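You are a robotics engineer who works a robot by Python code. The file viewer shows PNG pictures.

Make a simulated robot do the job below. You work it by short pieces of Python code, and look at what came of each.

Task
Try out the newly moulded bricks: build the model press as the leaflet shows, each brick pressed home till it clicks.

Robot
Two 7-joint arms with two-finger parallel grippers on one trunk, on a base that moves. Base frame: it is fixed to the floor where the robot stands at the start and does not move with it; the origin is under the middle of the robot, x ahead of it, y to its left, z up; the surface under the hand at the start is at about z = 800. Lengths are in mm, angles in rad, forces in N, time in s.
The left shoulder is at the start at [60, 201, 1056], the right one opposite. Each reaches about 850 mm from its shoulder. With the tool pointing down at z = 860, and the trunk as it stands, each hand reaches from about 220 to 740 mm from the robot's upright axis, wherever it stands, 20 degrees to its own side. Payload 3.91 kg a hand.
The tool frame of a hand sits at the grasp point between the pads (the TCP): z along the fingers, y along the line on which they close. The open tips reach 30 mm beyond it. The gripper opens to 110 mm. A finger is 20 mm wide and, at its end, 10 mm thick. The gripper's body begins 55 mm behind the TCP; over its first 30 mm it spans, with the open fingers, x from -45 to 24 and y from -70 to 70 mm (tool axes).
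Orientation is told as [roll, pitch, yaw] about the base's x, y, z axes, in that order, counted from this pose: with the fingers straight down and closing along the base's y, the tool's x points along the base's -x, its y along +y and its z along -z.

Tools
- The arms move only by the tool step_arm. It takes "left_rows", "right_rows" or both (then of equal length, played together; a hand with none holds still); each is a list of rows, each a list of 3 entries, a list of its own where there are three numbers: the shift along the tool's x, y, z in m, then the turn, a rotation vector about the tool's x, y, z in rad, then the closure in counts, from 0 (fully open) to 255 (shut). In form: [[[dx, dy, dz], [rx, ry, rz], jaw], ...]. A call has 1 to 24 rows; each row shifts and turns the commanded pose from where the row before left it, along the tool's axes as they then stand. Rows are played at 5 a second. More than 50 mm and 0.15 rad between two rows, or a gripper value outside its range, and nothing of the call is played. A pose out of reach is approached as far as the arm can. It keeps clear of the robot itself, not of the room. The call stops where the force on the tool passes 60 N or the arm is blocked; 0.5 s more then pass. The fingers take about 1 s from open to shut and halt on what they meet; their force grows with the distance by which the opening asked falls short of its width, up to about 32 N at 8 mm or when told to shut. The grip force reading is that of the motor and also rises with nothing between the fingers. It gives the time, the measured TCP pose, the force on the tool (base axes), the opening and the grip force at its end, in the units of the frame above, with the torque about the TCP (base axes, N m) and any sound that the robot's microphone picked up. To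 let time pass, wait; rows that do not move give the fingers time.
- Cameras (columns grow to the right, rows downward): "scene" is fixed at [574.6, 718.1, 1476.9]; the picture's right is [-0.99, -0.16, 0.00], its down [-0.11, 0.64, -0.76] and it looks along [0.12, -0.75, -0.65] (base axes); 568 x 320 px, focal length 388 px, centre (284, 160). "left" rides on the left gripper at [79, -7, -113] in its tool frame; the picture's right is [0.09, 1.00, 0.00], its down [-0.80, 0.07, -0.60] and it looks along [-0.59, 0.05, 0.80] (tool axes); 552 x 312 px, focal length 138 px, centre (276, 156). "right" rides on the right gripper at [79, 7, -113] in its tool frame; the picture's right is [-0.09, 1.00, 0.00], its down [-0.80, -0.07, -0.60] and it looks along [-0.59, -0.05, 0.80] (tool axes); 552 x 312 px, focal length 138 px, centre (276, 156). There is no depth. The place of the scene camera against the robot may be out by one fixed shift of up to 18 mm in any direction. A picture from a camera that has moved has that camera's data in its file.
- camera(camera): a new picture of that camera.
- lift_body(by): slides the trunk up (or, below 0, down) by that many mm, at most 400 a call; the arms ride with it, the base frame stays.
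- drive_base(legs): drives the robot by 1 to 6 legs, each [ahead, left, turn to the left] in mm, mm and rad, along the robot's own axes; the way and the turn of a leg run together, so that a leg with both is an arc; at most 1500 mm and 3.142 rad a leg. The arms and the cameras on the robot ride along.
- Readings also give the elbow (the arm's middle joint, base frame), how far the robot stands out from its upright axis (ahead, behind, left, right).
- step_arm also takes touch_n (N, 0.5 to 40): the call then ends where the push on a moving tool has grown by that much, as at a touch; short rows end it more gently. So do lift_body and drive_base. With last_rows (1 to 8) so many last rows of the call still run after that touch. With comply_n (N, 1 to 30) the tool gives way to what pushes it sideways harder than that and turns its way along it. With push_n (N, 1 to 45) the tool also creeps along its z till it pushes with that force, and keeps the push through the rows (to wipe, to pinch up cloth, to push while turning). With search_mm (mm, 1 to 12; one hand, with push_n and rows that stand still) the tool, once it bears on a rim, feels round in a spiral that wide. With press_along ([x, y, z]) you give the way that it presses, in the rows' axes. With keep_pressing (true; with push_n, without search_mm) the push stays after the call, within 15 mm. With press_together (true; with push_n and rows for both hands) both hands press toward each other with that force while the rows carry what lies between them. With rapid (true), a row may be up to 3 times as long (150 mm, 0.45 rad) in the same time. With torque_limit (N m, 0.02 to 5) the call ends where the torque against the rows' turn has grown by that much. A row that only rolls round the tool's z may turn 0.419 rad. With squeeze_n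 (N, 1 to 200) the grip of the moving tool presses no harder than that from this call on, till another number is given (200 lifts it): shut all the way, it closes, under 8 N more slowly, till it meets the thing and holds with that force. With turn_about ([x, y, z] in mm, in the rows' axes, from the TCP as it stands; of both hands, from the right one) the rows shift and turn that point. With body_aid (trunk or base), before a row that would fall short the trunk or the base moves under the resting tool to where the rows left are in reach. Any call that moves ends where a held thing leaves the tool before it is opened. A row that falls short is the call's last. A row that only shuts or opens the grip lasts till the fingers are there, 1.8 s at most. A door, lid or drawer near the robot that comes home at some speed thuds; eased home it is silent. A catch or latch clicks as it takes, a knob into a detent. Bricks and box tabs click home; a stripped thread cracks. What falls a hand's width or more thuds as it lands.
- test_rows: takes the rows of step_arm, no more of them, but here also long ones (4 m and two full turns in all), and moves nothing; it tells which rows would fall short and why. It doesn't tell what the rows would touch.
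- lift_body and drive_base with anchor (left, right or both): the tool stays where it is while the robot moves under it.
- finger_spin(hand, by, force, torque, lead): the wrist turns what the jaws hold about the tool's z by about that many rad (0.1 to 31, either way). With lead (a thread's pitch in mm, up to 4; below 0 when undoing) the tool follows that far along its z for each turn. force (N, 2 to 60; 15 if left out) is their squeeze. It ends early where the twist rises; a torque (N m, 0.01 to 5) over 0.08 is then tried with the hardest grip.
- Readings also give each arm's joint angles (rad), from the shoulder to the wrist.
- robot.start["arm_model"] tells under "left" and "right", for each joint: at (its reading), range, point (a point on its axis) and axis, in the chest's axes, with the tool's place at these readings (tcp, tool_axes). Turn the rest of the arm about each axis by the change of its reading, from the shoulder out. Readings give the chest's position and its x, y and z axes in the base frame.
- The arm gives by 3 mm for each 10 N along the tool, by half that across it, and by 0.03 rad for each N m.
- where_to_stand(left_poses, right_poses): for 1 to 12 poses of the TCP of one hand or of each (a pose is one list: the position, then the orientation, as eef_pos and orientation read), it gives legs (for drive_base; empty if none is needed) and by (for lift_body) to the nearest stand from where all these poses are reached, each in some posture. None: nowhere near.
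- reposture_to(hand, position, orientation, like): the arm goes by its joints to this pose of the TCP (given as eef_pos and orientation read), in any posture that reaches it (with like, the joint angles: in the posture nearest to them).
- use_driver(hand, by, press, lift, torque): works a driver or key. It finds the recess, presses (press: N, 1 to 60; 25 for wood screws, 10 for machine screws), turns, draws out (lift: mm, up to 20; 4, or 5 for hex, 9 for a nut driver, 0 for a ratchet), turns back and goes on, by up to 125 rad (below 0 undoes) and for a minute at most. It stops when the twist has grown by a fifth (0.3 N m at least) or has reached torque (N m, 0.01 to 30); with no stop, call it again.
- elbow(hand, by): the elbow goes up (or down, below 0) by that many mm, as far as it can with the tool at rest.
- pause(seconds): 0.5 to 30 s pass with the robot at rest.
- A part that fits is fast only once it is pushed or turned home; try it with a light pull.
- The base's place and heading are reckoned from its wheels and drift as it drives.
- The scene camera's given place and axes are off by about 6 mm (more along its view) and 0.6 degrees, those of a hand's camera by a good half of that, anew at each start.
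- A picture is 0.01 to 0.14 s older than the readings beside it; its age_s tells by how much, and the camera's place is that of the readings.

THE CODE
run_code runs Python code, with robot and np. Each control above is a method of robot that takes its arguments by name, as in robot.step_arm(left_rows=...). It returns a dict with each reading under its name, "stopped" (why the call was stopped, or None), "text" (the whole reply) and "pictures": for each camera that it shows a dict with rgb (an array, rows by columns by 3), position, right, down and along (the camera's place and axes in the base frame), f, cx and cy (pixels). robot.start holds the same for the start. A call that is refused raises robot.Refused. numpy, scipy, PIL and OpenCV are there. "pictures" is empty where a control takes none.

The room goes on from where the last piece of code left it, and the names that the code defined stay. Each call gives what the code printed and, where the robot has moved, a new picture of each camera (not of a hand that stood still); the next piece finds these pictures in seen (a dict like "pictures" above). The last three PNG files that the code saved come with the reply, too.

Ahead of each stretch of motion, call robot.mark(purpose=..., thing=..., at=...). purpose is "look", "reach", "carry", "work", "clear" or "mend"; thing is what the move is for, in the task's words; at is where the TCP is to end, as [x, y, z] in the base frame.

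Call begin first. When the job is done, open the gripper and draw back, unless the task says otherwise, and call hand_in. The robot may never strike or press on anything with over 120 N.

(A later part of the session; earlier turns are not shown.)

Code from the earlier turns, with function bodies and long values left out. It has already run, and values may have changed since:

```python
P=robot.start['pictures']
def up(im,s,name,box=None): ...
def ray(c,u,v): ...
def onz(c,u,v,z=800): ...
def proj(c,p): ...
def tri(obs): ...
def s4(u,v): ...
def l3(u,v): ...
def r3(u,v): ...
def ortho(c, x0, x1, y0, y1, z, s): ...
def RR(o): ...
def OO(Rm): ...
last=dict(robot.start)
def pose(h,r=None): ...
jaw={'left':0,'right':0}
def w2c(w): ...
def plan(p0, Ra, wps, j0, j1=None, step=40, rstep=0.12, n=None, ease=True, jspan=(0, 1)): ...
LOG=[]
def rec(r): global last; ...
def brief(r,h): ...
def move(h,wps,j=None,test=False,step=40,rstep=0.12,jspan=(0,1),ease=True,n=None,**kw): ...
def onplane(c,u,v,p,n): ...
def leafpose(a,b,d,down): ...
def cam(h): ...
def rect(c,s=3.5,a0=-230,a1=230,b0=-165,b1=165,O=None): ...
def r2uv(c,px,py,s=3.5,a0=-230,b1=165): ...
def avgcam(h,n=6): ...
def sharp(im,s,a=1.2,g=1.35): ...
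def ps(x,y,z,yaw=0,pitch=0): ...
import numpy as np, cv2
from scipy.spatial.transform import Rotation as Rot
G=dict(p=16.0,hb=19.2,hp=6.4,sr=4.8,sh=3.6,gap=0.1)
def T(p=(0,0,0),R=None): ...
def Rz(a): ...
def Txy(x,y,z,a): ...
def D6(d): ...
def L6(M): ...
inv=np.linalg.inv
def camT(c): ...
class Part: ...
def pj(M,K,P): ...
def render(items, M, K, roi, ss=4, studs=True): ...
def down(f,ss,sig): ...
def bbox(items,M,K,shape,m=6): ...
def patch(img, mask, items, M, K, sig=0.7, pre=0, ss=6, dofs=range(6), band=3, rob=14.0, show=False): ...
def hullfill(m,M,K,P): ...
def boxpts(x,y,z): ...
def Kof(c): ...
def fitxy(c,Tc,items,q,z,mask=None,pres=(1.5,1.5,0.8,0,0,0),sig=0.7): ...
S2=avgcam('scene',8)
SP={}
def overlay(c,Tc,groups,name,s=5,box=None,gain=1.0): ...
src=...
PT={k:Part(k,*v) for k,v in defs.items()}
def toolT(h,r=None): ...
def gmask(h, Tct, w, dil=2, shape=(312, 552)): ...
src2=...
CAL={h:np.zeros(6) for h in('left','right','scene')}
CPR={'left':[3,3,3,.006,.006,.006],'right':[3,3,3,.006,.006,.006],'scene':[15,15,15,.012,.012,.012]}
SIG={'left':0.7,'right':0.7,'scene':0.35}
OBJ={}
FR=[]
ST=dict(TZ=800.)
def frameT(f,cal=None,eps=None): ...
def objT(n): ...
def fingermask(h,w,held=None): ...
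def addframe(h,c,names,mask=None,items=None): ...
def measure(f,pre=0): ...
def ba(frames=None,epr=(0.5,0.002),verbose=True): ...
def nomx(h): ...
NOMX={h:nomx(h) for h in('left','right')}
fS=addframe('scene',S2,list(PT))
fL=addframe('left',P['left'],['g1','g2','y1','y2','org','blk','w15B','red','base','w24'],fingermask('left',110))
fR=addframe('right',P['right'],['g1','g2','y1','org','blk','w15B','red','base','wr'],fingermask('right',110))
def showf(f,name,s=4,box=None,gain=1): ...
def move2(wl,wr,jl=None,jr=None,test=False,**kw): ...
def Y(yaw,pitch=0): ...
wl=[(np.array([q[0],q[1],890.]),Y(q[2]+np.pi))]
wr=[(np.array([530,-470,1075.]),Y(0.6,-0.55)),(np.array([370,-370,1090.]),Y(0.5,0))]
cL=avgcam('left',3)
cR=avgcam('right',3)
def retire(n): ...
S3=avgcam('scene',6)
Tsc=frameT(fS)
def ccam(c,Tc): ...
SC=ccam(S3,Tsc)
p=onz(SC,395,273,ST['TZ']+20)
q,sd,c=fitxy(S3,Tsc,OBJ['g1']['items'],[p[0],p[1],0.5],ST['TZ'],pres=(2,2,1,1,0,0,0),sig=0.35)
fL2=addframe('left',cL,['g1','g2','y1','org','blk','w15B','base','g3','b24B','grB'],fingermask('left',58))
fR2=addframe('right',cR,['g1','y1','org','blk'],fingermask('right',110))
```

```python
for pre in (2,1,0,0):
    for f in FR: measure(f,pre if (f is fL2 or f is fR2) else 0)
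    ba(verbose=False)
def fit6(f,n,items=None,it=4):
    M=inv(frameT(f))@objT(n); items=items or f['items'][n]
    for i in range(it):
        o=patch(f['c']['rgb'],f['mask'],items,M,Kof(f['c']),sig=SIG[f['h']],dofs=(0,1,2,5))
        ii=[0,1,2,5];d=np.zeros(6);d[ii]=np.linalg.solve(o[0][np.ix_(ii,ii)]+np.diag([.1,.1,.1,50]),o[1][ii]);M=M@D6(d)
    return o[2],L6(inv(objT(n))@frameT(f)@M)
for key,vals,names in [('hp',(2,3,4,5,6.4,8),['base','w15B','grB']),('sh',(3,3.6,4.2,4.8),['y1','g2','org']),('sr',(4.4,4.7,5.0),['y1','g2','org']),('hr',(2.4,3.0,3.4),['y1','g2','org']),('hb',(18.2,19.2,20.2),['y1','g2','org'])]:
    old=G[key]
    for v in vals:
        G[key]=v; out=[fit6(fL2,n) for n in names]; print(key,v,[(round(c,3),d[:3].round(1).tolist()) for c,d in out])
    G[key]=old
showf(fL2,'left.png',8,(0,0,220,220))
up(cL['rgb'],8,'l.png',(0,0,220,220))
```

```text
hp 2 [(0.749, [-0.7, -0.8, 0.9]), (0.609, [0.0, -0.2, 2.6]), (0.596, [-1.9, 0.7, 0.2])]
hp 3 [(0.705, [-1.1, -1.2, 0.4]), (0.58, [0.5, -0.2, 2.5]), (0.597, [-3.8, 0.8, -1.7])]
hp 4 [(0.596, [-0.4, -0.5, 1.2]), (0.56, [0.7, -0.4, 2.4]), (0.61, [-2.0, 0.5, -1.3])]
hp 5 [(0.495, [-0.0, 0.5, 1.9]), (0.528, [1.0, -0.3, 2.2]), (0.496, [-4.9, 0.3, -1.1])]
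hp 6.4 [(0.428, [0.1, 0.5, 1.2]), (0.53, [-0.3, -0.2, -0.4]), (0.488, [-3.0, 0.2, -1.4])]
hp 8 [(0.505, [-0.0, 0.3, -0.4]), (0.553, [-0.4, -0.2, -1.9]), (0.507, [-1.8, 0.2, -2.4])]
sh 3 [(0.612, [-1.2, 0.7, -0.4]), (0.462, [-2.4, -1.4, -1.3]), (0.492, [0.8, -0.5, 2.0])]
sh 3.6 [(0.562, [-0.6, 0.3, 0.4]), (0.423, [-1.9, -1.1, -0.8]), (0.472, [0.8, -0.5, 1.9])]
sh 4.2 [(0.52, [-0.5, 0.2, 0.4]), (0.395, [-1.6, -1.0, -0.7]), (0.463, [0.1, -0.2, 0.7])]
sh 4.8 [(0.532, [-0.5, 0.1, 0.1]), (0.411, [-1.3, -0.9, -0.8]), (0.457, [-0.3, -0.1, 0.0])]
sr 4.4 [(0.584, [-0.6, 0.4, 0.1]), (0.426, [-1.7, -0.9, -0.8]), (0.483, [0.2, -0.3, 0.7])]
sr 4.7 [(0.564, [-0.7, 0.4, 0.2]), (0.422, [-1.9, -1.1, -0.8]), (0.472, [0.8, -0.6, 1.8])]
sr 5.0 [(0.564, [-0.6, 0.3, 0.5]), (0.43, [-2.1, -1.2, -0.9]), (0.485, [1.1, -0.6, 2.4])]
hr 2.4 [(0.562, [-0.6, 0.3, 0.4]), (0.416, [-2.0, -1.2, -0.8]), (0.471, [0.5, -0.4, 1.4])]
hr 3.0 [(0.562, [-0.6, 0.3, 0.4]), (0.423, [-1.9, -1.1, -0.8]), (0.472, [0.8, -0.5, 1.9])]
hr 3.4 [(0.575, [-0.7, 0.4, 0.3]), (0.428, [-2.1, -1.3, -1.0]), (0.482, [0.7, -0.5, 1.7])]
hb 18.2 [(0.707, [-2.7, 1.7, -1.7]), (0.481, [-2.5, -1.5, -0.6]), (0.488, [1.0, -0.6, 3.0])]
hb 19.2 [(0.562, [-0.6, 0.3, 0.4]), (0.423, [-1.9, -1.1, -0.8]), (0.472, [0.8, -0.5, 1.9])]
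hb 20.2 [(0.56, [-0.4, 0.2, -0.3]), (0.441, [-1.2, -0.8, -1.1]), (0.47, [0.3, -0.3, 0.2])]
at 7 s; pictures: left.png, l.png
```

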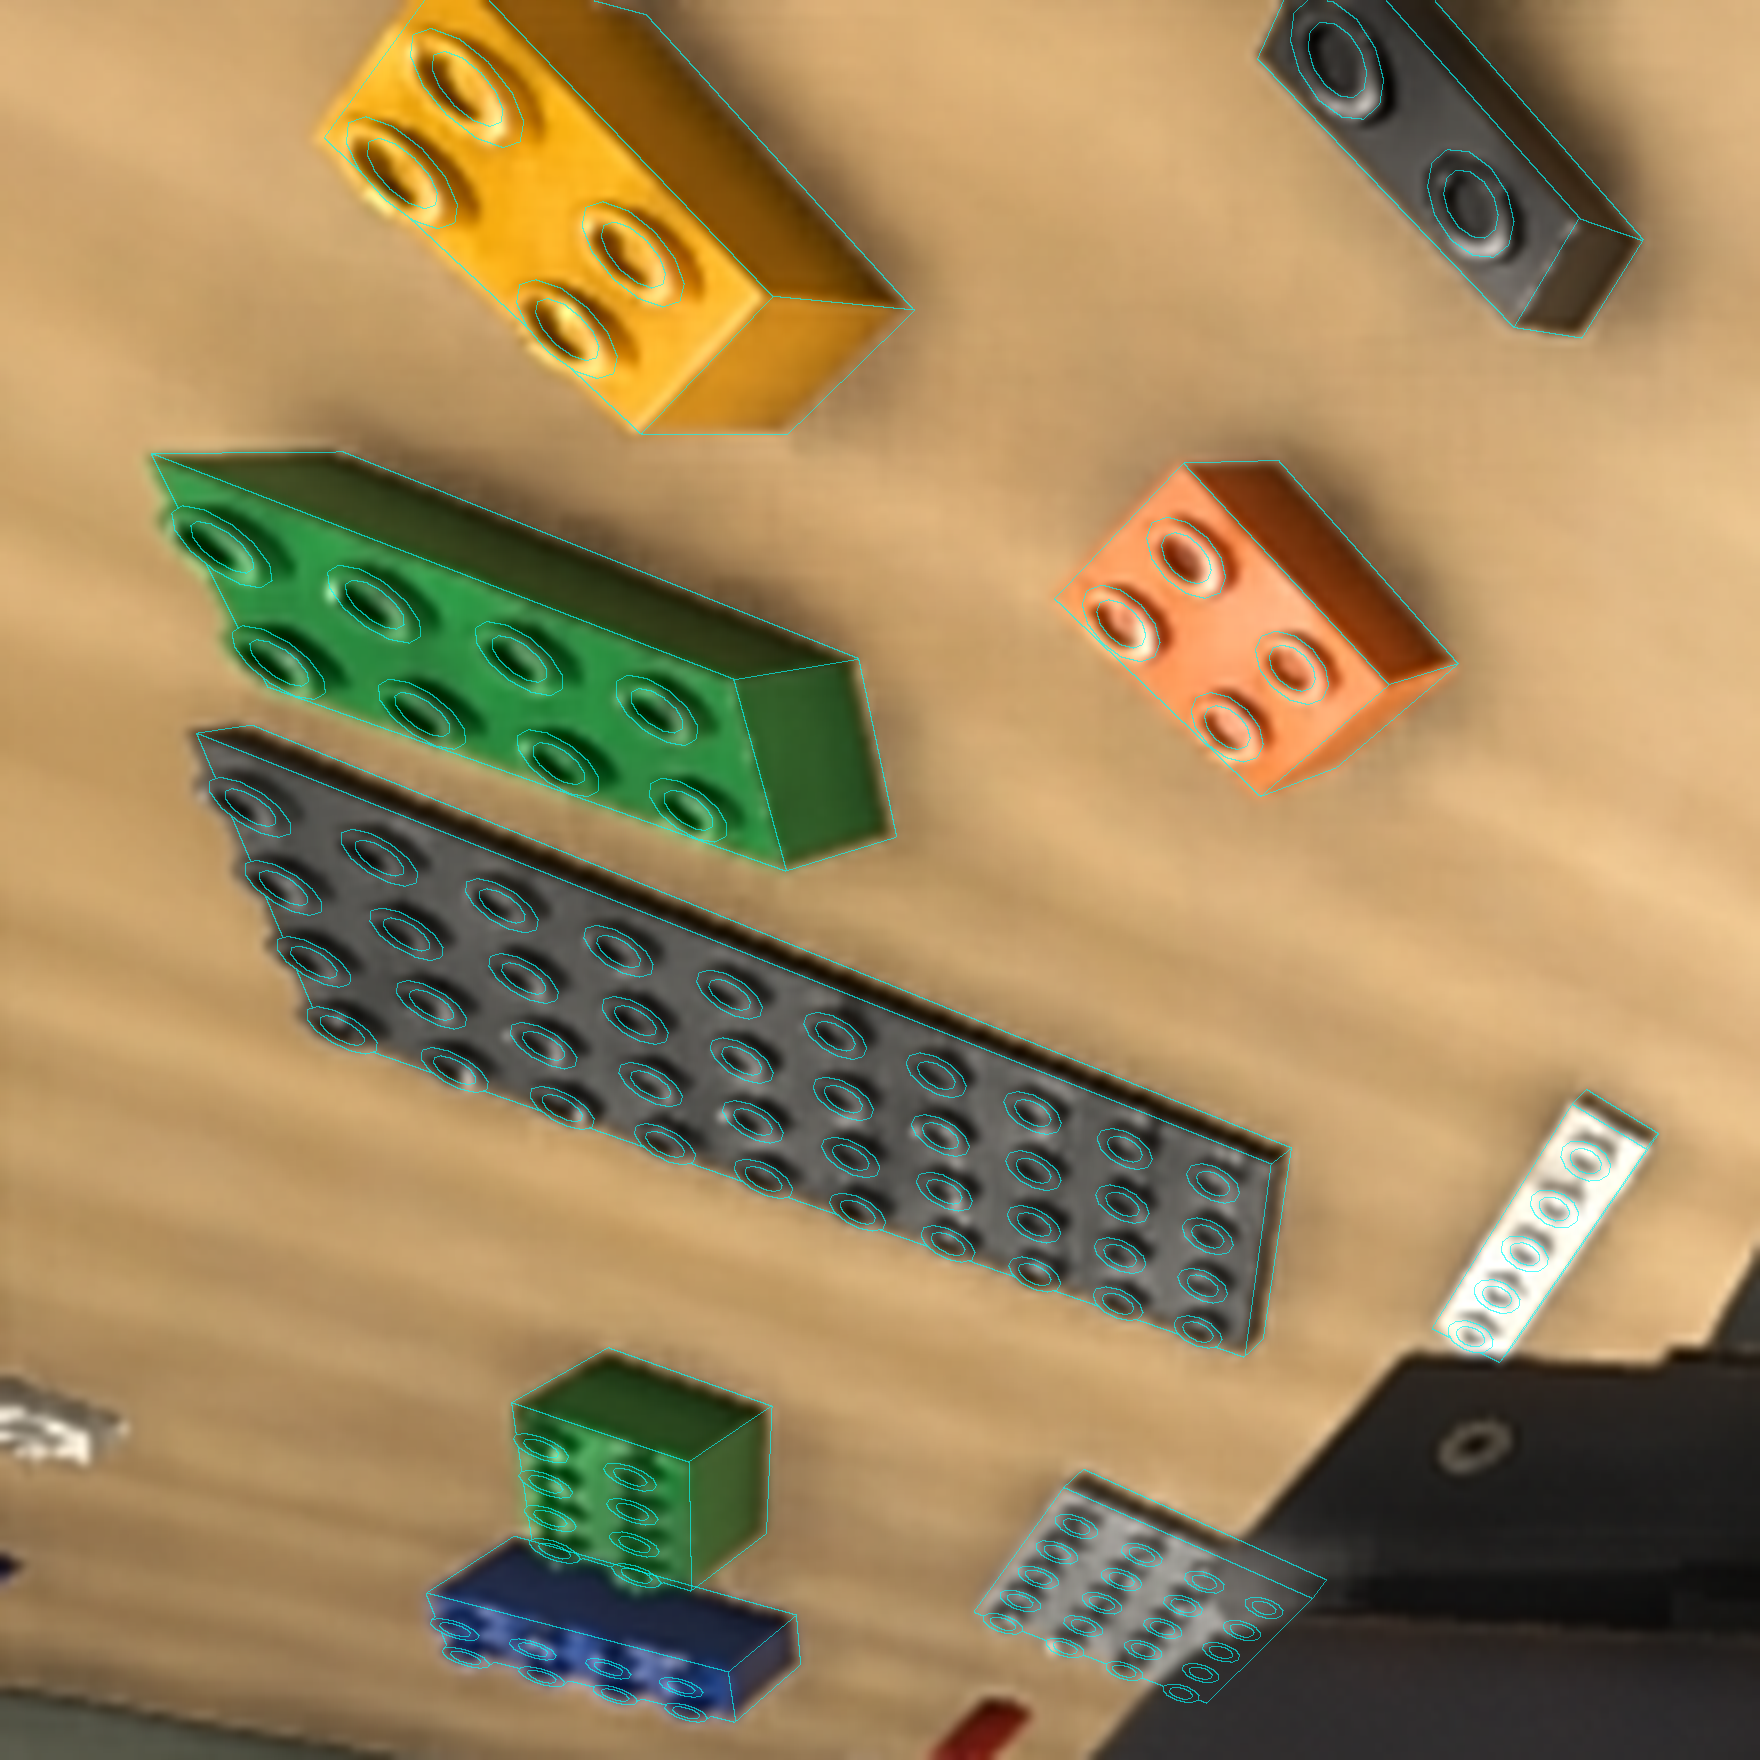

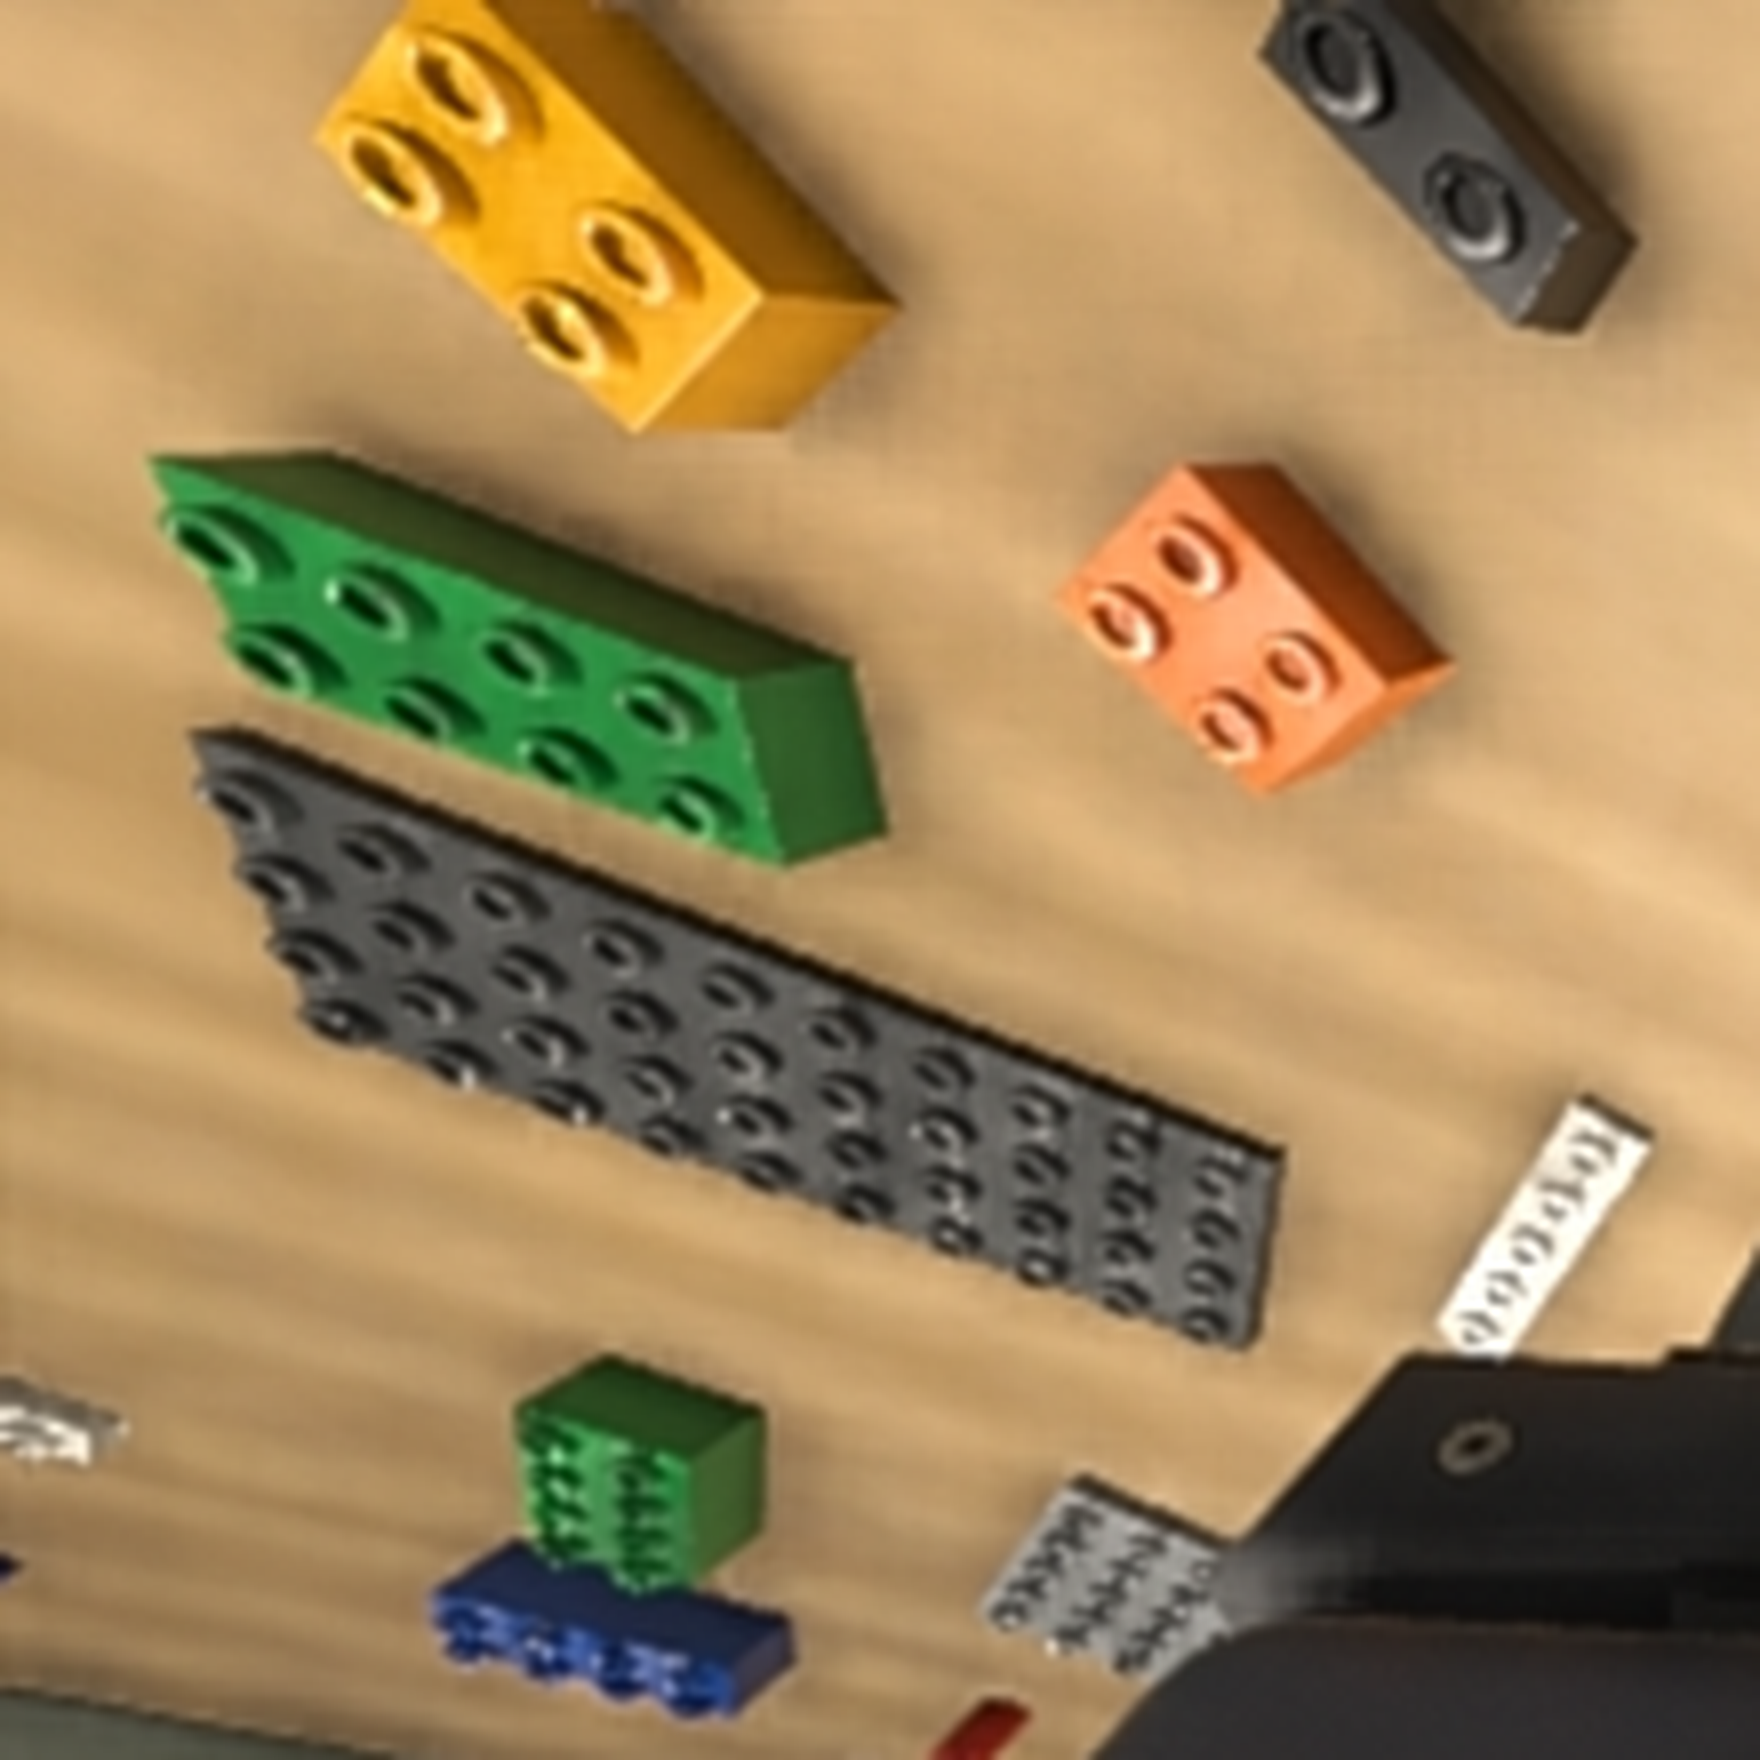

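```python
G.update(sh=4.5,sr=4.7,hr=2.7)
for pre in (1.2,0.8,0,0,0):
    for f in FR: measure(f,pre)
    ba(verbose=False)
ba()
for k in PT: print(k,np.round(OBJ[k]['q'],3).tolist(),end='; ')
print()
for f in FR: print(f['h'],f['eps']*[1,1,1,1e3,1e3,1e3])
SC=ccam(S3,frameT(fS)); RC=ccam(cR,frameT(fR2)); LC2=ccam(cL,frameT(fL2)); RC0=ccam(P['right'],frameT(fR)); LC0=ccam(P['left'],frameT(fL))
print('LED',tri([(SC,515.8,213.5),(RC,1412/3,282/3)]))
print('button',tri([(SC,500.5,171),(RC,1305/3,195/3)]))
print('leg L',onz(RC,1043/3,283/3,0),onz(RC0,325,49,0),'leg R',onz(RC,658/3,185/3,0))
print('table corners',onz(RC,1418/3,413/3,ST['TZ']),onz(LC2,1131/3,235/3,ST['TZ']),onz(RC,215/3,130/3,ST['TZ']),onz(SC,*s4(332,216)[1:],ST['TZ']),onz(SC,*s4(70,1270)[1:],ST['TZ']))
print('base corner',tri([(RC,1078/3,238/3),(RC0,316,30)]))
up(cR['rgb'],6,'r.png',(290,0,552,150))
```

```text
left [ 3.   2.   0.3  3.  -0.9 -0.1] sd [1.3 1.6 1.8 1.7 2.4 2.8]
right [ 2.5 -2.1 -0.6 -2.7  3.8 -6.2] sd [1.4 1.7 1.8 2.2 2.4 2.9]
scene [-6.4 -5.   1.6 10.1 -0.2 -5.2] sd [2.5 2.  1.7 0.8 2.6 2.1]
TZ 798.89 sd 2.02 chi2 med 2.4 max 12.0 55
base [561.684, 22.447, 1.691]; g1 [436.634, 236.943, 0.501]; g2 [484.825, -7.892, 1.795]; g3 [720.884, -3.484, -3.142]; grA [676.143, 214.013, 1.908]; grB [710.496, 104.446, 2.985]; y1 [410.39, 2.14, 2.708]; y2 [586.913, 170.431, -3.023]; w24 [836.28, -310.027, 2.641]; b24A [856.152, 162.89, 1.325]; b24B [813.829, -10.813, 1.63]; b14A [910.659, 68.707, 1.236]; b14B [779.942, 283.895, 2.417]; red [565.764, 256.58, 1.416]; blk [335.529, 84.362, 1.386]; w15A [797.387, -159.297, 1.337]; w15B [506.327, 149.163, 3.087]; wr [694.717, 325.675, -2.889]; rr [817.048, 76.892, -3.164]; org [409.85, 77.097, 2.776]; sb [901.513, -177.651, -2.694]; sr [921.618, -278.668, 1.881];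 
scene [ 0. -0.  0.  0.  0. -0.]
left [-0.1  0.5 -0.6  1.5 -2.4 -2. ]
right [ 0.3  0.2  0.1 -1.7  0.9 -1. ]
scene [-0.  0. -0. -0. -0.  0.]
left [ 0.2 -0.5  0.7 -1.1  2.3  2. ]
right [-0.2 -0.2 -0.1  1.4 -0.5  0.3]
LED (array([175.8,  59.1, 848. ]), [[-0.2, 0.0], [0.3, -0.1]])
button (array([174. , -81. , 850.7]), [[-0.0, 0.0], [0.0, -0.0]])
leg L [306.  236.6   0. ] [287.3 234.2   0. ] leg R [ 504.8 -759.7   -0. ]
table corners [235.8 284.3 798.9] [236.1 294.4 798.9] [ 465.1 -837.8  798.9] [1113.7 -709.6  798.9] [887.5 397.3 798.9]
base corner (array([207.3, 109.2, 254.1]), [[-0.0, 0.0], [0.0, -0.0]])
at 7 s; pictures: r.png
```

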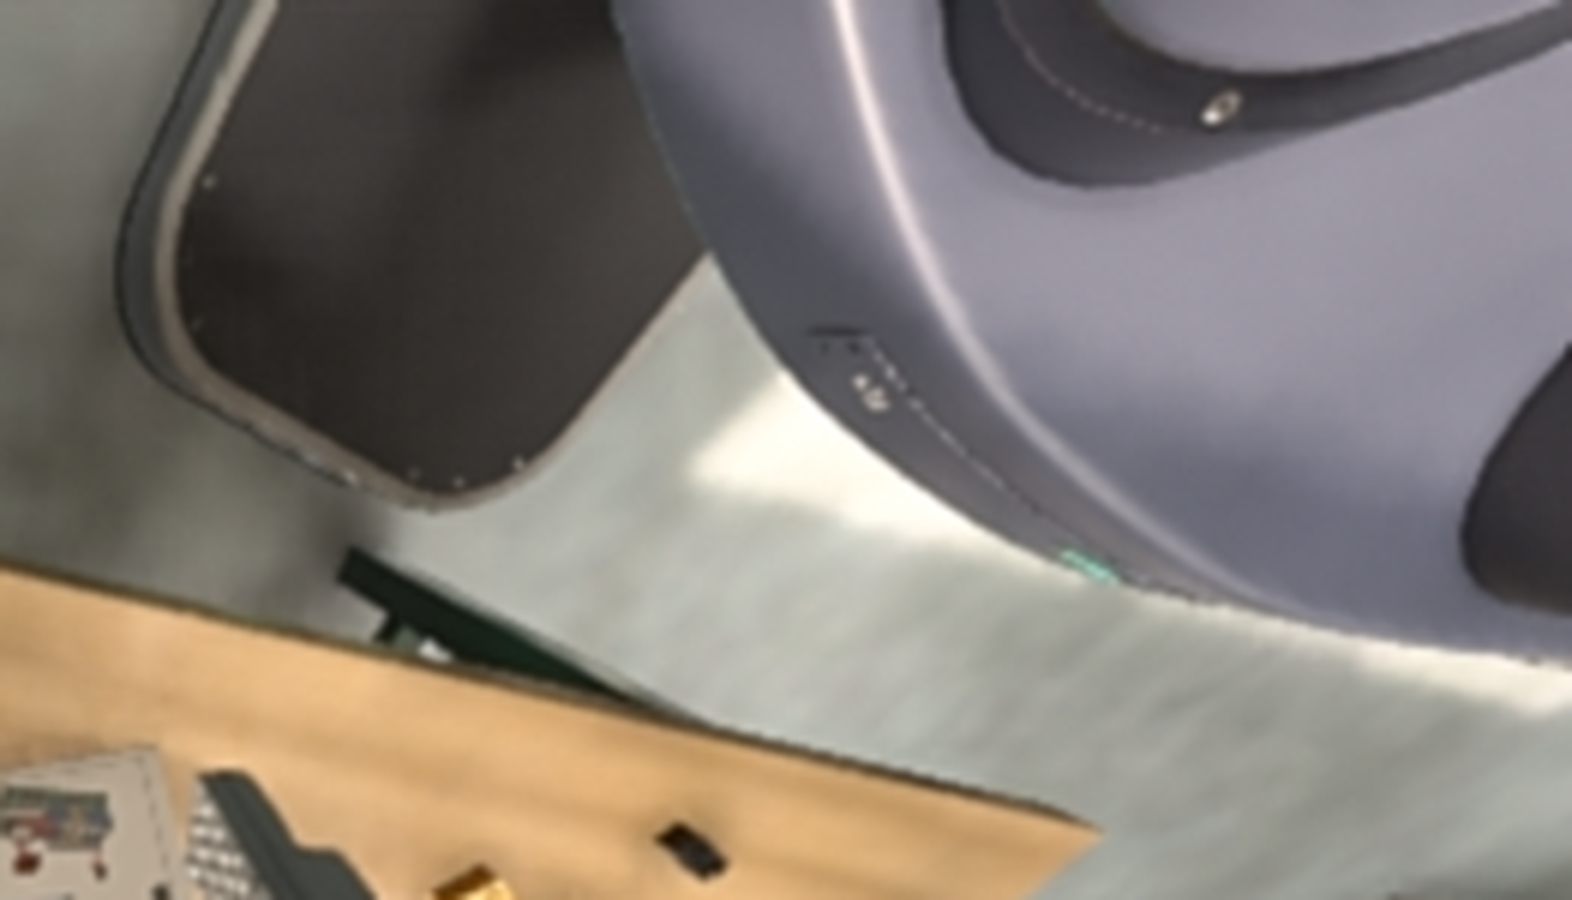

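```python
def look(h,names,held=None,n=3,pres=(1.2,0,0),verbose=True):
    cs=[robot.camera(camera=h)['pictures'][h] for i in range(n)]
    c=dict(cs[-1]); c['rgb']=np.clip(np.mean([x['rgb'].astype(float) for x in cs],0)+0.5,0,255).astype(np.uint8)
    f=addframe(h,c,names,fingermask(h,last[h+'_width'],held)); f['tool']=toolT(h); f['w']=last[h+'_width']
    for pre in pres:
        measure(f,pre); ba(verbose=False)
    if verbose:
        ba(); print('eps',f['eps']*[1,1,1,1e3,1e3,1e3],{n:round(o[3],2) for n,o in f['obs'].items() if o is not None})
    return f
q=OBJ['g1']['q']
robot.mark(purpose='reach',thing='green 2x4 brick',at=[round(q[0]),round(q[1]),836])
r=move('left',[(np.array([q[0],q[1],872.]),Y(q[2]))],step=30)
f=look('left',['g1','g2','y1','org','w15B','base','g3','y2'])
print(OBJ['g1']['q'].round(3).tolist())
showf(f,'left.png',4,(0,0,400,230))
```

```text
t 8.8 left [435.2, 236.0, 871.0] [-0.002, 0.006, 0.502] F [-0.8, -0.2, 0.0] T [0.01, -0.02, 0.02] w 57.9 g 0.0 stop None
    ["left joints allow a turn about the tool's z of: [4.363, -3.491]"]
left [ 2.5  2.   0.5  3.2 -0.6  0.2] sd [1.2 1.5 1.8 1.4 2.1 2.7]
right [ 1.9 -2.  -0.8 -2.6  3.9 -6.3] sd [1.3 1.6 1.8 2.2 2.3 2.8]
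scene [-6.2 -5.5  1.8 10.1 -0.3 -5.2] sd [2.4 1.9 1.7 0.8 2.5 2. ]
TZ 799.19 sd 2.02 chi2 med 2.6 max 17.2 62
eps [-0.2  0.1  0.9  0.   1.2  0.8] {'g1': 0.65, 'g2': 0.4, 'org': 0.5, 'w15B': 0.5, 'base': 0.4, 'g3': 0.54, 'y2': 0.18}
[436.453, 236.379, 0.501]
at 9 s; pictures: scene, left, left.png
```

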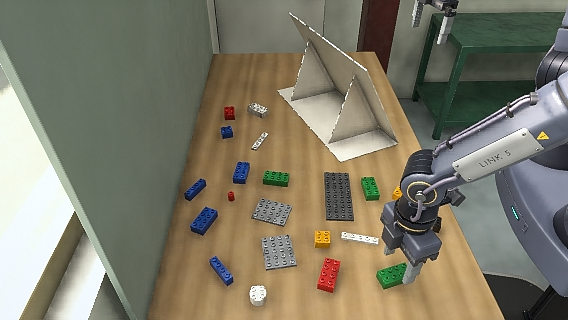

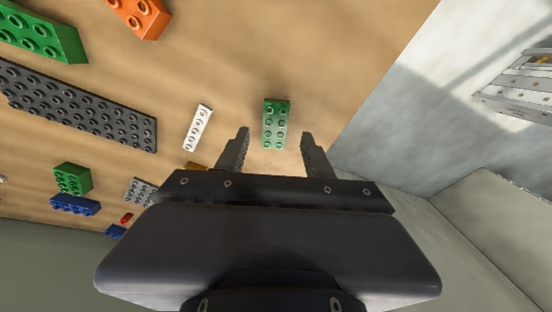

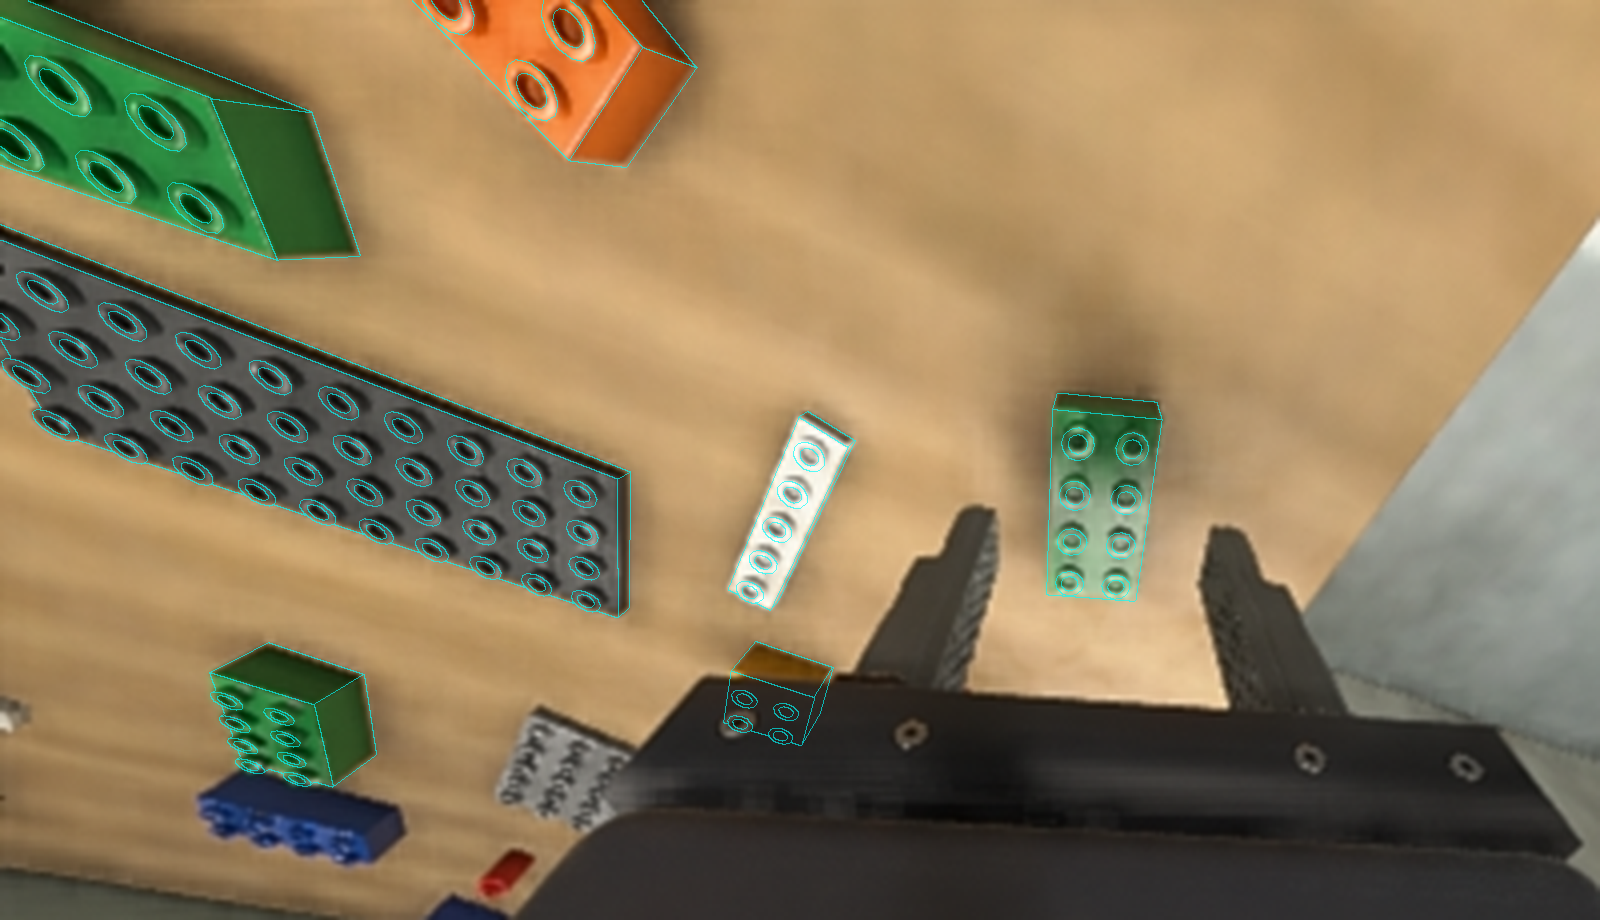

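```python
k6=np.array([1,1,1,1e3,1e3,1e3])
for e in LOG:
    if e['cam']!='scene': print(e['cam'],e['r']['t'],L6(inv(toolT(e['cam'],e['r']))@camT(e['pic'])@inv(NOMX[e['cam']]))*k6)
for c,h in((cL,'left'),(cR,'right')):
    Tt=camT(c)@inv(NOMX[h]); print(h,Tt[:3,3],OO(Tt[:3,:3])*1e3)
Tt=camT(f['c'])@inv(NOMX['left']); print(Tt[:3,3],OO(Tt[:3,:3])*1e3, L6(inv(toolT('left'))@Tt)*k6)
for i in range(3):
    c=robot.camera(camera='left')['pictures']['left']; print(c['position'],c['right'],c['along'])
print(seen['left']['position'],seen['left']['right'])
```

```text
right 0.0 [-0.1 -1.3  0.8 -1.2  0.4  2.5]
left 0.0 [-1.1 -0.9  0.4 -0.4 -2.4 -0.6]
right 2.7 [-3.4  0.   0.  -3.7 -0.8 -2.6]
right 4.2 [-1.2 -0.6 -0.7 -1.5  1.1 -0.4]
left [361.  220.9 891.5] [ -0.5  -5.4 587.5]
right [ 367.4 -368.1 1093.9] [ -5.9  -0.9 496.5]
[435.9 235.4 871.3] [ -2.1   6.  500.7] [-0.3 -0.8 -0.3  0.1 -0.   1.3]
[370.4 191.9 984.8] [-0.6  0.8 -0. ] [ 0.5  0.3 -0.8]
[370.4 191.9 984.8] [-0.6  0.8 -0. ] [ 0.5  0.3 -0.8]
[370.4 191.9 984.8] [-0.6  0.8 -0. ] [ 0.5  0.3 -0.8]
[370.4 191.9 984.8] [-0.6  0.8 -0. ]
at 9 s; pictures: none, as the robot has not moved
```

```python
src=src.replace("rob=14.,show=False):","rob=14.,show=False,back=None):")
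src=src.replace("""    ls=[l for l in np.unique(lab) if l>0]
""","""    lb0=0
    if back is not None:
        lb0=render(back[0],back[1],K,roi,ss); lb0=np.where(lb0>0,lb0+NL*len(items),0).astype(np.uint16); lab=np.where(lab>0,lab,lb0)
    ls=[l for l in np.unique(lab) if l>0]
""").replace("lut=np.zeros((1+NL*len(items),3),np.float32)","lut=np.zeros((1+NL*(len(items)+(len(back[0]) if back else 0)),3),np.float32)")
src=src.replace("""    def syn(lb):
""","""    def syn(lb):
        if back is not None: lb=np.where(lb>0,lb,lb0)
""").replace("sr=4.8,sh=3.6,gap=0.1,hr=3.0","sr=4.7,sh=4.5,gap=0.1,hr=2.7")
open('bf.py','w').write(src); exec(src)
def toolbest(h,f=None):
    # mean of the reading and of the camera's data
    Tt=toolT(h)
    if f is None: return Tt
    Tc=camT(f['c'])@D6(f['eps'])@inv(NOMX[h])
    return Tt@D6(0.6*L6(inv(Tt)@Tc))
def rows_to(Ta,Tb,n,j,prof=None):
    d=L6(inv(Ta)@Tb); t=np.r_[0,np.cumsum(prof or np.ones(n))]; t=t/t[-1]; rows=[]
    for a,b in zip(t[:-1],t[1:]):
        e=L6(inv(D6(d*a))@D6(d*b)); rows.append([(e[:3]/1000).tolist(),e[3:].tolist(),j])
    return rows
Z=[0,0,0]
def play(h,rows,**kw):
    r=rec(robot.step_arm(**{h+'_rows':rows},**kw)); jaw[h]=rows[-1][2]; brief(r,h); return r
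q=OBJ['g1']['q']
Tg=T((q[0],q[1],ST['TZ']+38),Y(q[2]))
r=play('left',rows_to(toolbest('left',f),Tg,3,jaw['left'],[1.2,1,0.5])+[[Z,Z,255]])
GRIP=toolT('left')
c=avgcam('left',3); up(c['rgb'],10,'l.png',(216,85,336,190))
```

```text
t 11.1 left [435.1, 238.2, 836.7] [0.001, 0.0, 0.501] F [-0.3, -0.6, 0.8] T [-0.02, -0.04, 0.01] w 30.5 g 32.3 stop None
    ["left joints allow a turn about the tool's z of: [4.363, -3.491]"]
frame diff 0.9850640251455469
at 11 s; pictures: scene, left, l.png
```

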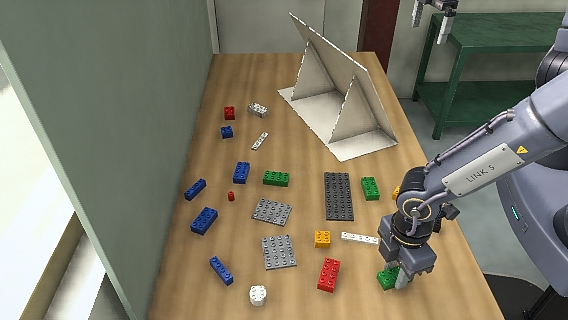

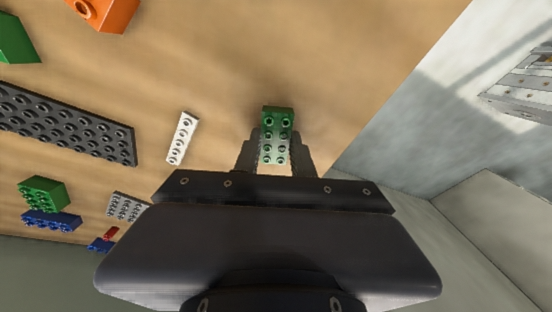

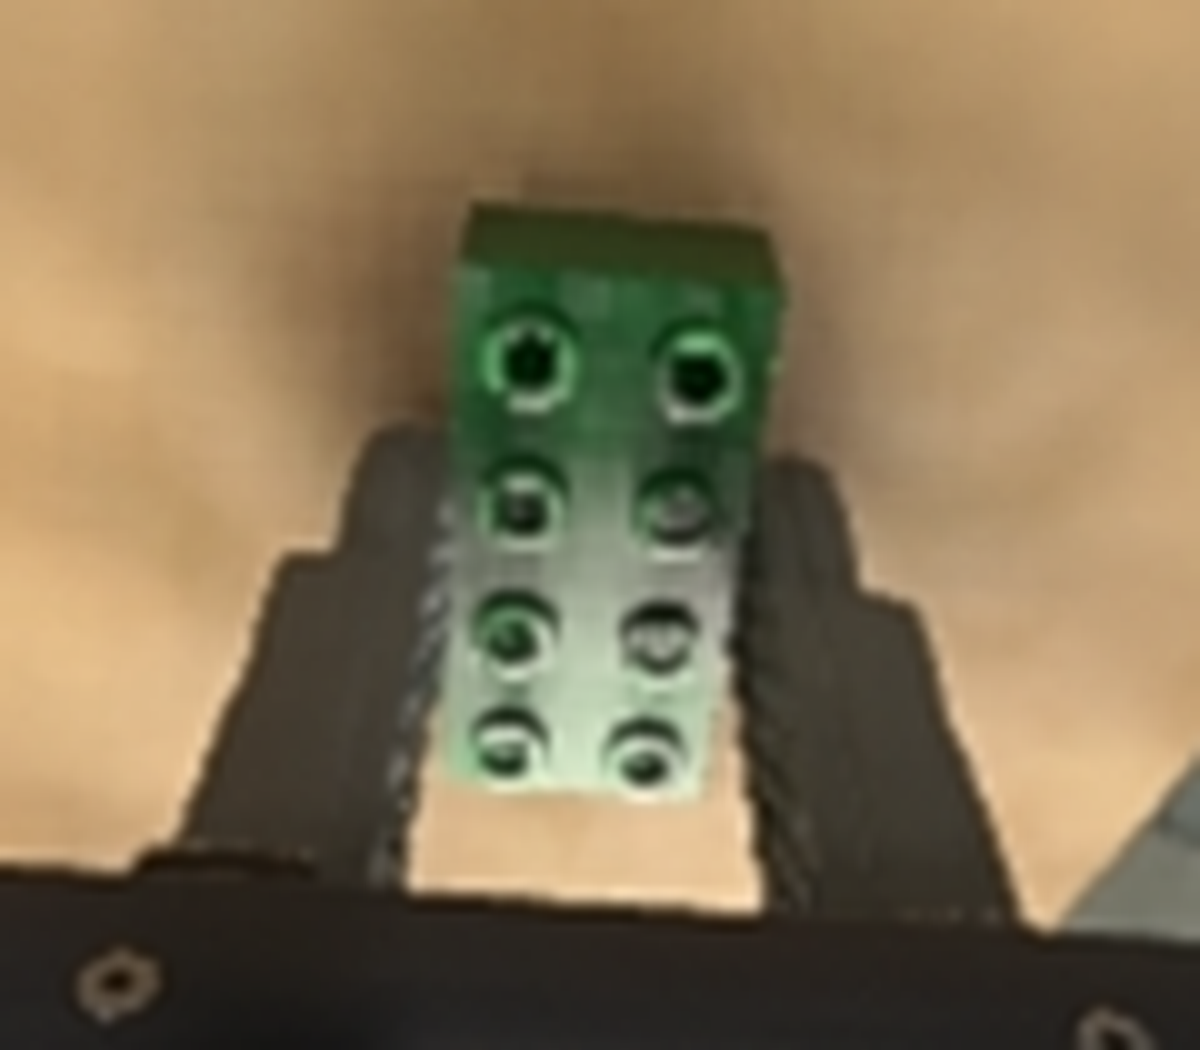

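```python
src=src.replace("""+[(al*xx)[W],(al*yy)[W]],1)""","""+[(tp*b)[W] for b in gb],1)""")
src=src.replace("""    al=sum(B); 
""","""    al=sum(B); istop=lambda l:(l<=NL*len(items)) and ((l-1)%NL==0 or (l-1)%NL>=9)
    tp=sum([b for b,l in zip(B,ls) if istop(int(l))])+0*al; gb=[xx,yy,xx*xx,yy*yy,xx*yy,yy**3]
""").replace("lut=np.c_[lut,np.r_[0,np.ones(len(lut)-1)]].astype(np.float32)","lut=np.c_[lut,np.r_[0,np.ones(len(lut)-1)]].astype(np.float32); lt=np.array([0]+[istop(l) for l in range(1,len(lut))],np.float32)")
src=src.replace("gr=xx[...,None]*C[-2]+yy[...,None]*C[-1]","gr=sum(b[...,None]*C[nb+len(bgs)+i] for i,b in enumerate(gb))").replace("+f[...,3:]*gr","+down(lt[lb],ss,sg)[...,None]*gr")
src=src.replace("for i in range(nb+1,A.shape[1]): Rg[i,i]+=0.3","for i in range(nb+1,A.shape[1]): Rg[i,i]+=0.1")
open('bf.py','w').write(src); exec(src)
def fingermask(h,w,held=None,dil=2):
    m=np.zeros((312,552),np.uint8); Tct=NOMX[h]@D6(CAL[h]); M=inv(Tct); K=(138.4,276,156)
    for s in(-1,1):
        hullfill(m,M,K,boxpts((-10,10),(s*(w/2+1),s*(w/2+10)),(30,0))+boxpts((-11,11),(s*(w/2+1),s*(w/2+12)),(0,)))
        hullfill(m,M,K,boxpts((-12,12),(s*(w/2+1),s*(w/2+18)),(1,-55)))
    hullfill(m,M,K,boxpts((-20,20),(-68,68),(-55,-70)))
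    m[205:,90:445]=1
    if held is not None:
        lab=render([(held[0],np.eye(4))],M@held[1],K,(0,0,552,312),1); m|=(lab>0)
    return cv2.dilate(m,np.ones((2*dil+1,2*dil+1),np.uint8))==0
def heldmask(h,w,pt,Tp):
    # fingers, but not where the held part is in front of them
    m=fingermask(h,w,dil=1)
    M=inv(NOMX[h]@D6(CAL[h])); K=(138.4,276,156)
    lab=render([(pt,np.eye(4))],M@Tp,K,(0,0,552,312),1)
    inner=cv2.erode((lab>0).astype(np.uint8),np.ones((3,3),np.uint8))>0
    m2=np.zeros((312,552),np.uint8); hullfill(m2,M,K,boxpts((-21,21),(-68,68),(-55,-70)))
    return (m|inner)&(m2==0) if abs(Tp[2,0])<0.1 and w>25 else m
def fitheld(h,c,w,pt,Tp,back=None,prior=(2,1.5,1.5,.006,.006,.008),pres=(1.0,0.6,0,0,0),sig=None):
    Tct=NOMX[h]@D6(CAL[h]); T0=Tp.copy(); Wp=np.diag(1/np.array(prior)**2)
    for pre in pres:
        o=patch(c['rgb'],heldmask(h,w,pt,Tp),[(pt,np.eye(4))],inv(Tct)@Tp,Kof(c),sig=sig or SIG[h],pre=pre,back=back,ss=8)
        d=np.linalg.solve(o[0]+Wp,o[1]-Wp@L6(inv(T0)@Tp)); Tp=Tp@D6(d)
    return Tp,o[2],np.sqrt(np.diag(inv(o[0]+Wp)))
HB=inv(T(R=Y(0)))@T((0,0,-37.5)); 
for sg in (0.3,0.45,0.6,0.75):
    Tp,cost,sd=fitheld('left',c,30.5,PT['g1'],HB,sig=sg); print(sg,round(cost,3),L6(inv(HB)@Tp)*k6,sd*k6)
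    print('   ',[round(patch(f['c']['rgb'],f['mask'],f['items'][n],inv(frameT(f))@objT(n),Kof(c),sig=sg,dofs=())[2],3) for n in('g1','g2','base','w15B')], [round(patch(fR['c']['rgb'],fR['mask'],fR['items'][n],inv(frameT(fR))@objT(n),Kof(c),sig=sg+.3,dofs=())[2],3) for n in('y1','org','blk','w15B')])
overlay(c,NOMX['left']@D6(CAL['left']),[([(PT['g1'],np.eye(4))],Tp)],'l.png',12,(236,95,316,180));
```

```text
0.3 0.731 [-0.8  1.3  1.5  2.8 -5.1 -0.3] [0.2 0.1 0.3 4.9 4.  2.5]
    [0.553, 0.38, 0.354, 0.396] [0.192, 0.263, 0.277, 0.262]
0.45 0.713 [-0.8  1.4  1.4  3.1 -5.4 -0.6] [0.2 0.1 0.3 5.1 4.2 2.7]
    [0.535, 0.358, 0.334, 0.381] [0.221, 0.281, 0.28, 0.297]
0.6 0.693 [-0.7  1.4  1.4  2.3 -6.3 -1. ] [0.2 0.1 0.3 5.2 4.3 2.9]
    [0.523, 0.342, 0.332, 0.417] [0.267, 0.315, 0.291, 0.345]
0.75 0.689 [-0.8  1.5  1.4  2.  -5.6 -0.8] [0.3 0.1 0.4 5.3 4.6 3.1]
    [0.528, 0.342, 0.357, 0.484] [0.32, 0.355, 0.305, 0.389]
at 11 s; pictures: l.png
```

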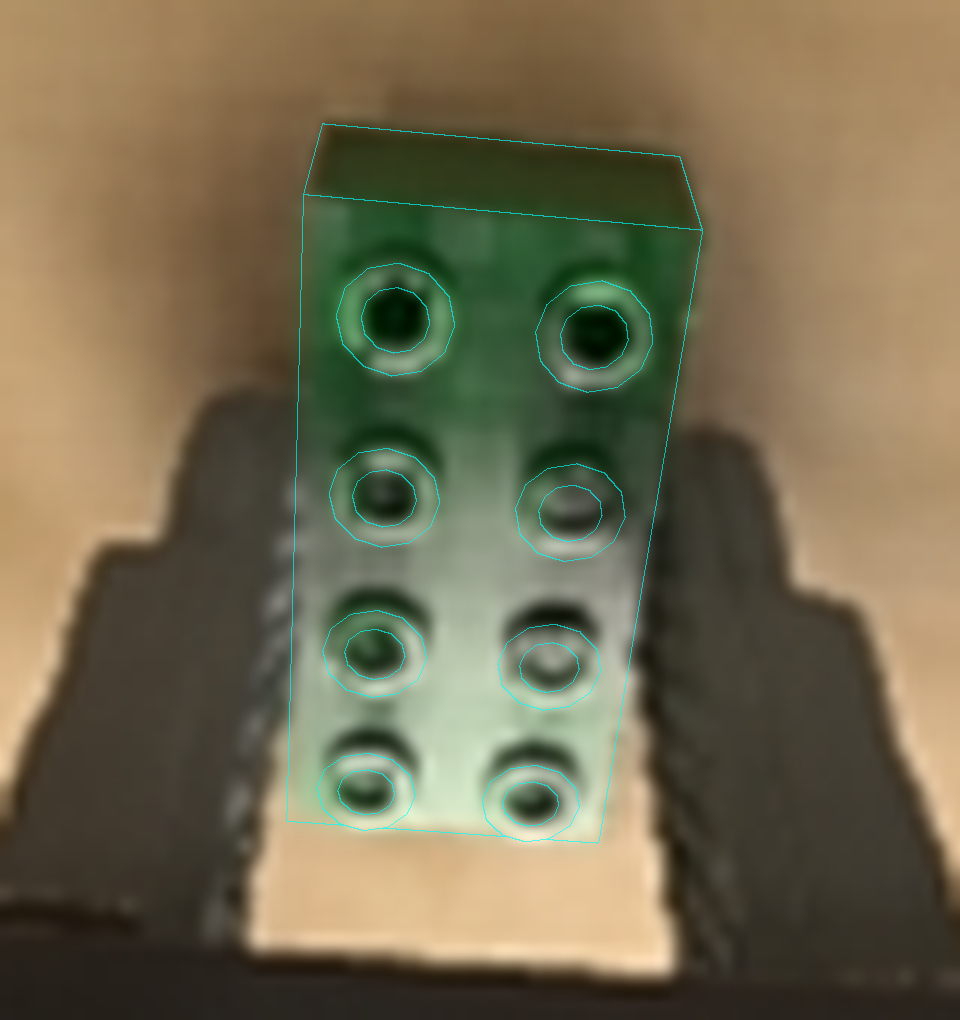

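```python
SIG.update(left=0.55,right=0.45)
src2=src2.replace("""        for n in names: A[oi[n]""","""        for h,Mc in HELD:
            i=hs.index(h); s=slice(6*i,6*i+6)
            def fn(x):
                X=NOMX[h]@D6(x)@Mc; p=X@[0,0,13,1]; a=X[:3,:2]; return np.array([p[1]/0.35,a[1,np.argmin(np.abs(a[1]))]/0.005])
            r=fn(CAL[h]); J=np.stack([(fn(CAL[h]+np.eye(6)[m]*1e-5)-r)/1e-5 for m in range(6)],1)
            A[s,s]+=J.T@J; b[s]-=J.T@r
        for n in names: A[oi[n]""")
HELD=[]
exec(src2[src2.index('def ba('):])
HELD.append(('left',inv(NOMX['left']@D6(CAL['left']))@Tp))
for g in FR: measure(g)
ba()
OBJ['model']=OBJ['base']
def MT():
    q=OBJ['base']['q']; return Txy(q[0],q[1],ST['TZ'],q[2])
# leaflet frame: i to the robot's right, j away from the robot
FL=Txy(0,0,0,np.pi)
def slot(i0,j0,ni,nj,z):
    return FL@Txy((i0+ni/2-5)*16,(j0+nj/2-2)*16,z,0 if ni>=nj else np.pi/2)
z1=6.4;z2=25.6;z3=32.0;z4=51.2;z5=70.4
SL=dict(g1=slot(0,0,2,4,z1),g2=slot(8,0,2,4,z1),g3=slot(4,0,2,4,z1),grA=slot(0,0,5,4,z2),grB=slot(5,0,5,4,z2),
 y1=slot(2,1,2,2,z3),w24=slot(6,1,4,2,z3),b24lo=slot(0,0,2,4,z3),b14lo=slot(4,0,1,4,z3),y2=slot(2,1,2,2,z4),red=slot(5,1,4,2,z4),
 b24hi=slot(0,0,2,4,z4),b14hi=slot(4,0,1,4,z4),blk=slot(9,1,1,2,z4),w15f=slot(0,0,5,1,z5),w15b=slot(0,3,5,1,z5),wr=slot(7,1,2,2,z5),rr=slot(0,3,1,1,z5+6.4),org=slot(7,1,2,2,z5+19.2))
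def target(sl,pt,Tp,yaw,Tm=None):
    # tool pose that puts the held part on its slot, with the tool's yaw near `yaw`
    best=None
    for k in (range(4) if pt.nx==pt.ny else (0,2)):
        Tt=(MT() if Tm is None else Tm)@sl@Txy(0,0,0,k*np.pi/2)@inv(Tp)
        e=Rot.from_matrix(Y(yaw).T@Tt[:3,:3]).magnitude()
        if best is None or e<best[0]: best=(e,Tt)
    return best[1]
Tp,cost,sd=fitheld('left',c,30.5,PT['g1'],HB); print(L6(inv(HB)@Tp)*k6)
HP={'left':Tp}
Tt=target(SL['g1'],PT['g1'],Tp,0.12); print(Tt[:3,3],OO(Tt[:3,:3])*1e3)
p0,Ra=pose('left'); yaw=OO(Tt[:3,:3])[2]
robot.mark(purpose='carry',thing='green 2x4 brick',at=Tt[:3,3].round().tolist())
r=move('left',[(p0+[0,0,25],Ra),((p0+Tt[:3,3])/2+[0,0,48],Y((0.5+yaw)/2)),(Tt[:3,3]+[0,0,17],Y(yaw))],step=35)
```

```text
left [ 1.3  1.8  0.4  3.1 -1.1  0.2] sd [0.4 1.5 1.7 1.3 1.9 2.2]
right [ 0.7 -1.9 -0.7 -2.6  3.8 -6.1] sd [1.  1.6 1.8 2.1 2.1 2.5]
scene [-6.1 -6.7  2.6  9.9 -0.5 -4.7] sd [2.1 1.7 1.4 0.7 2.2 1.7]
TZ 799.28 sd 2.01 chi2 med 2.2 max 10.9 62
[-0.8  0.3  1.4  2.4 -7.4 -0.6]
[555.6  84.  841.8] [ -2.4   7.4 118.5]
t 13.2 left [555.6, 80.3, 860.7] [-0.002, -0.004, 0.123] F [1.2, -0.4, -0.4] T [0.03, 0.0, 0.01] w 30.5 g 31.6 stop None
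    ["left joints allow a turn about the tool's z of: [4.014, -3.142]"]
at 13 s; pictures: scene, left
```

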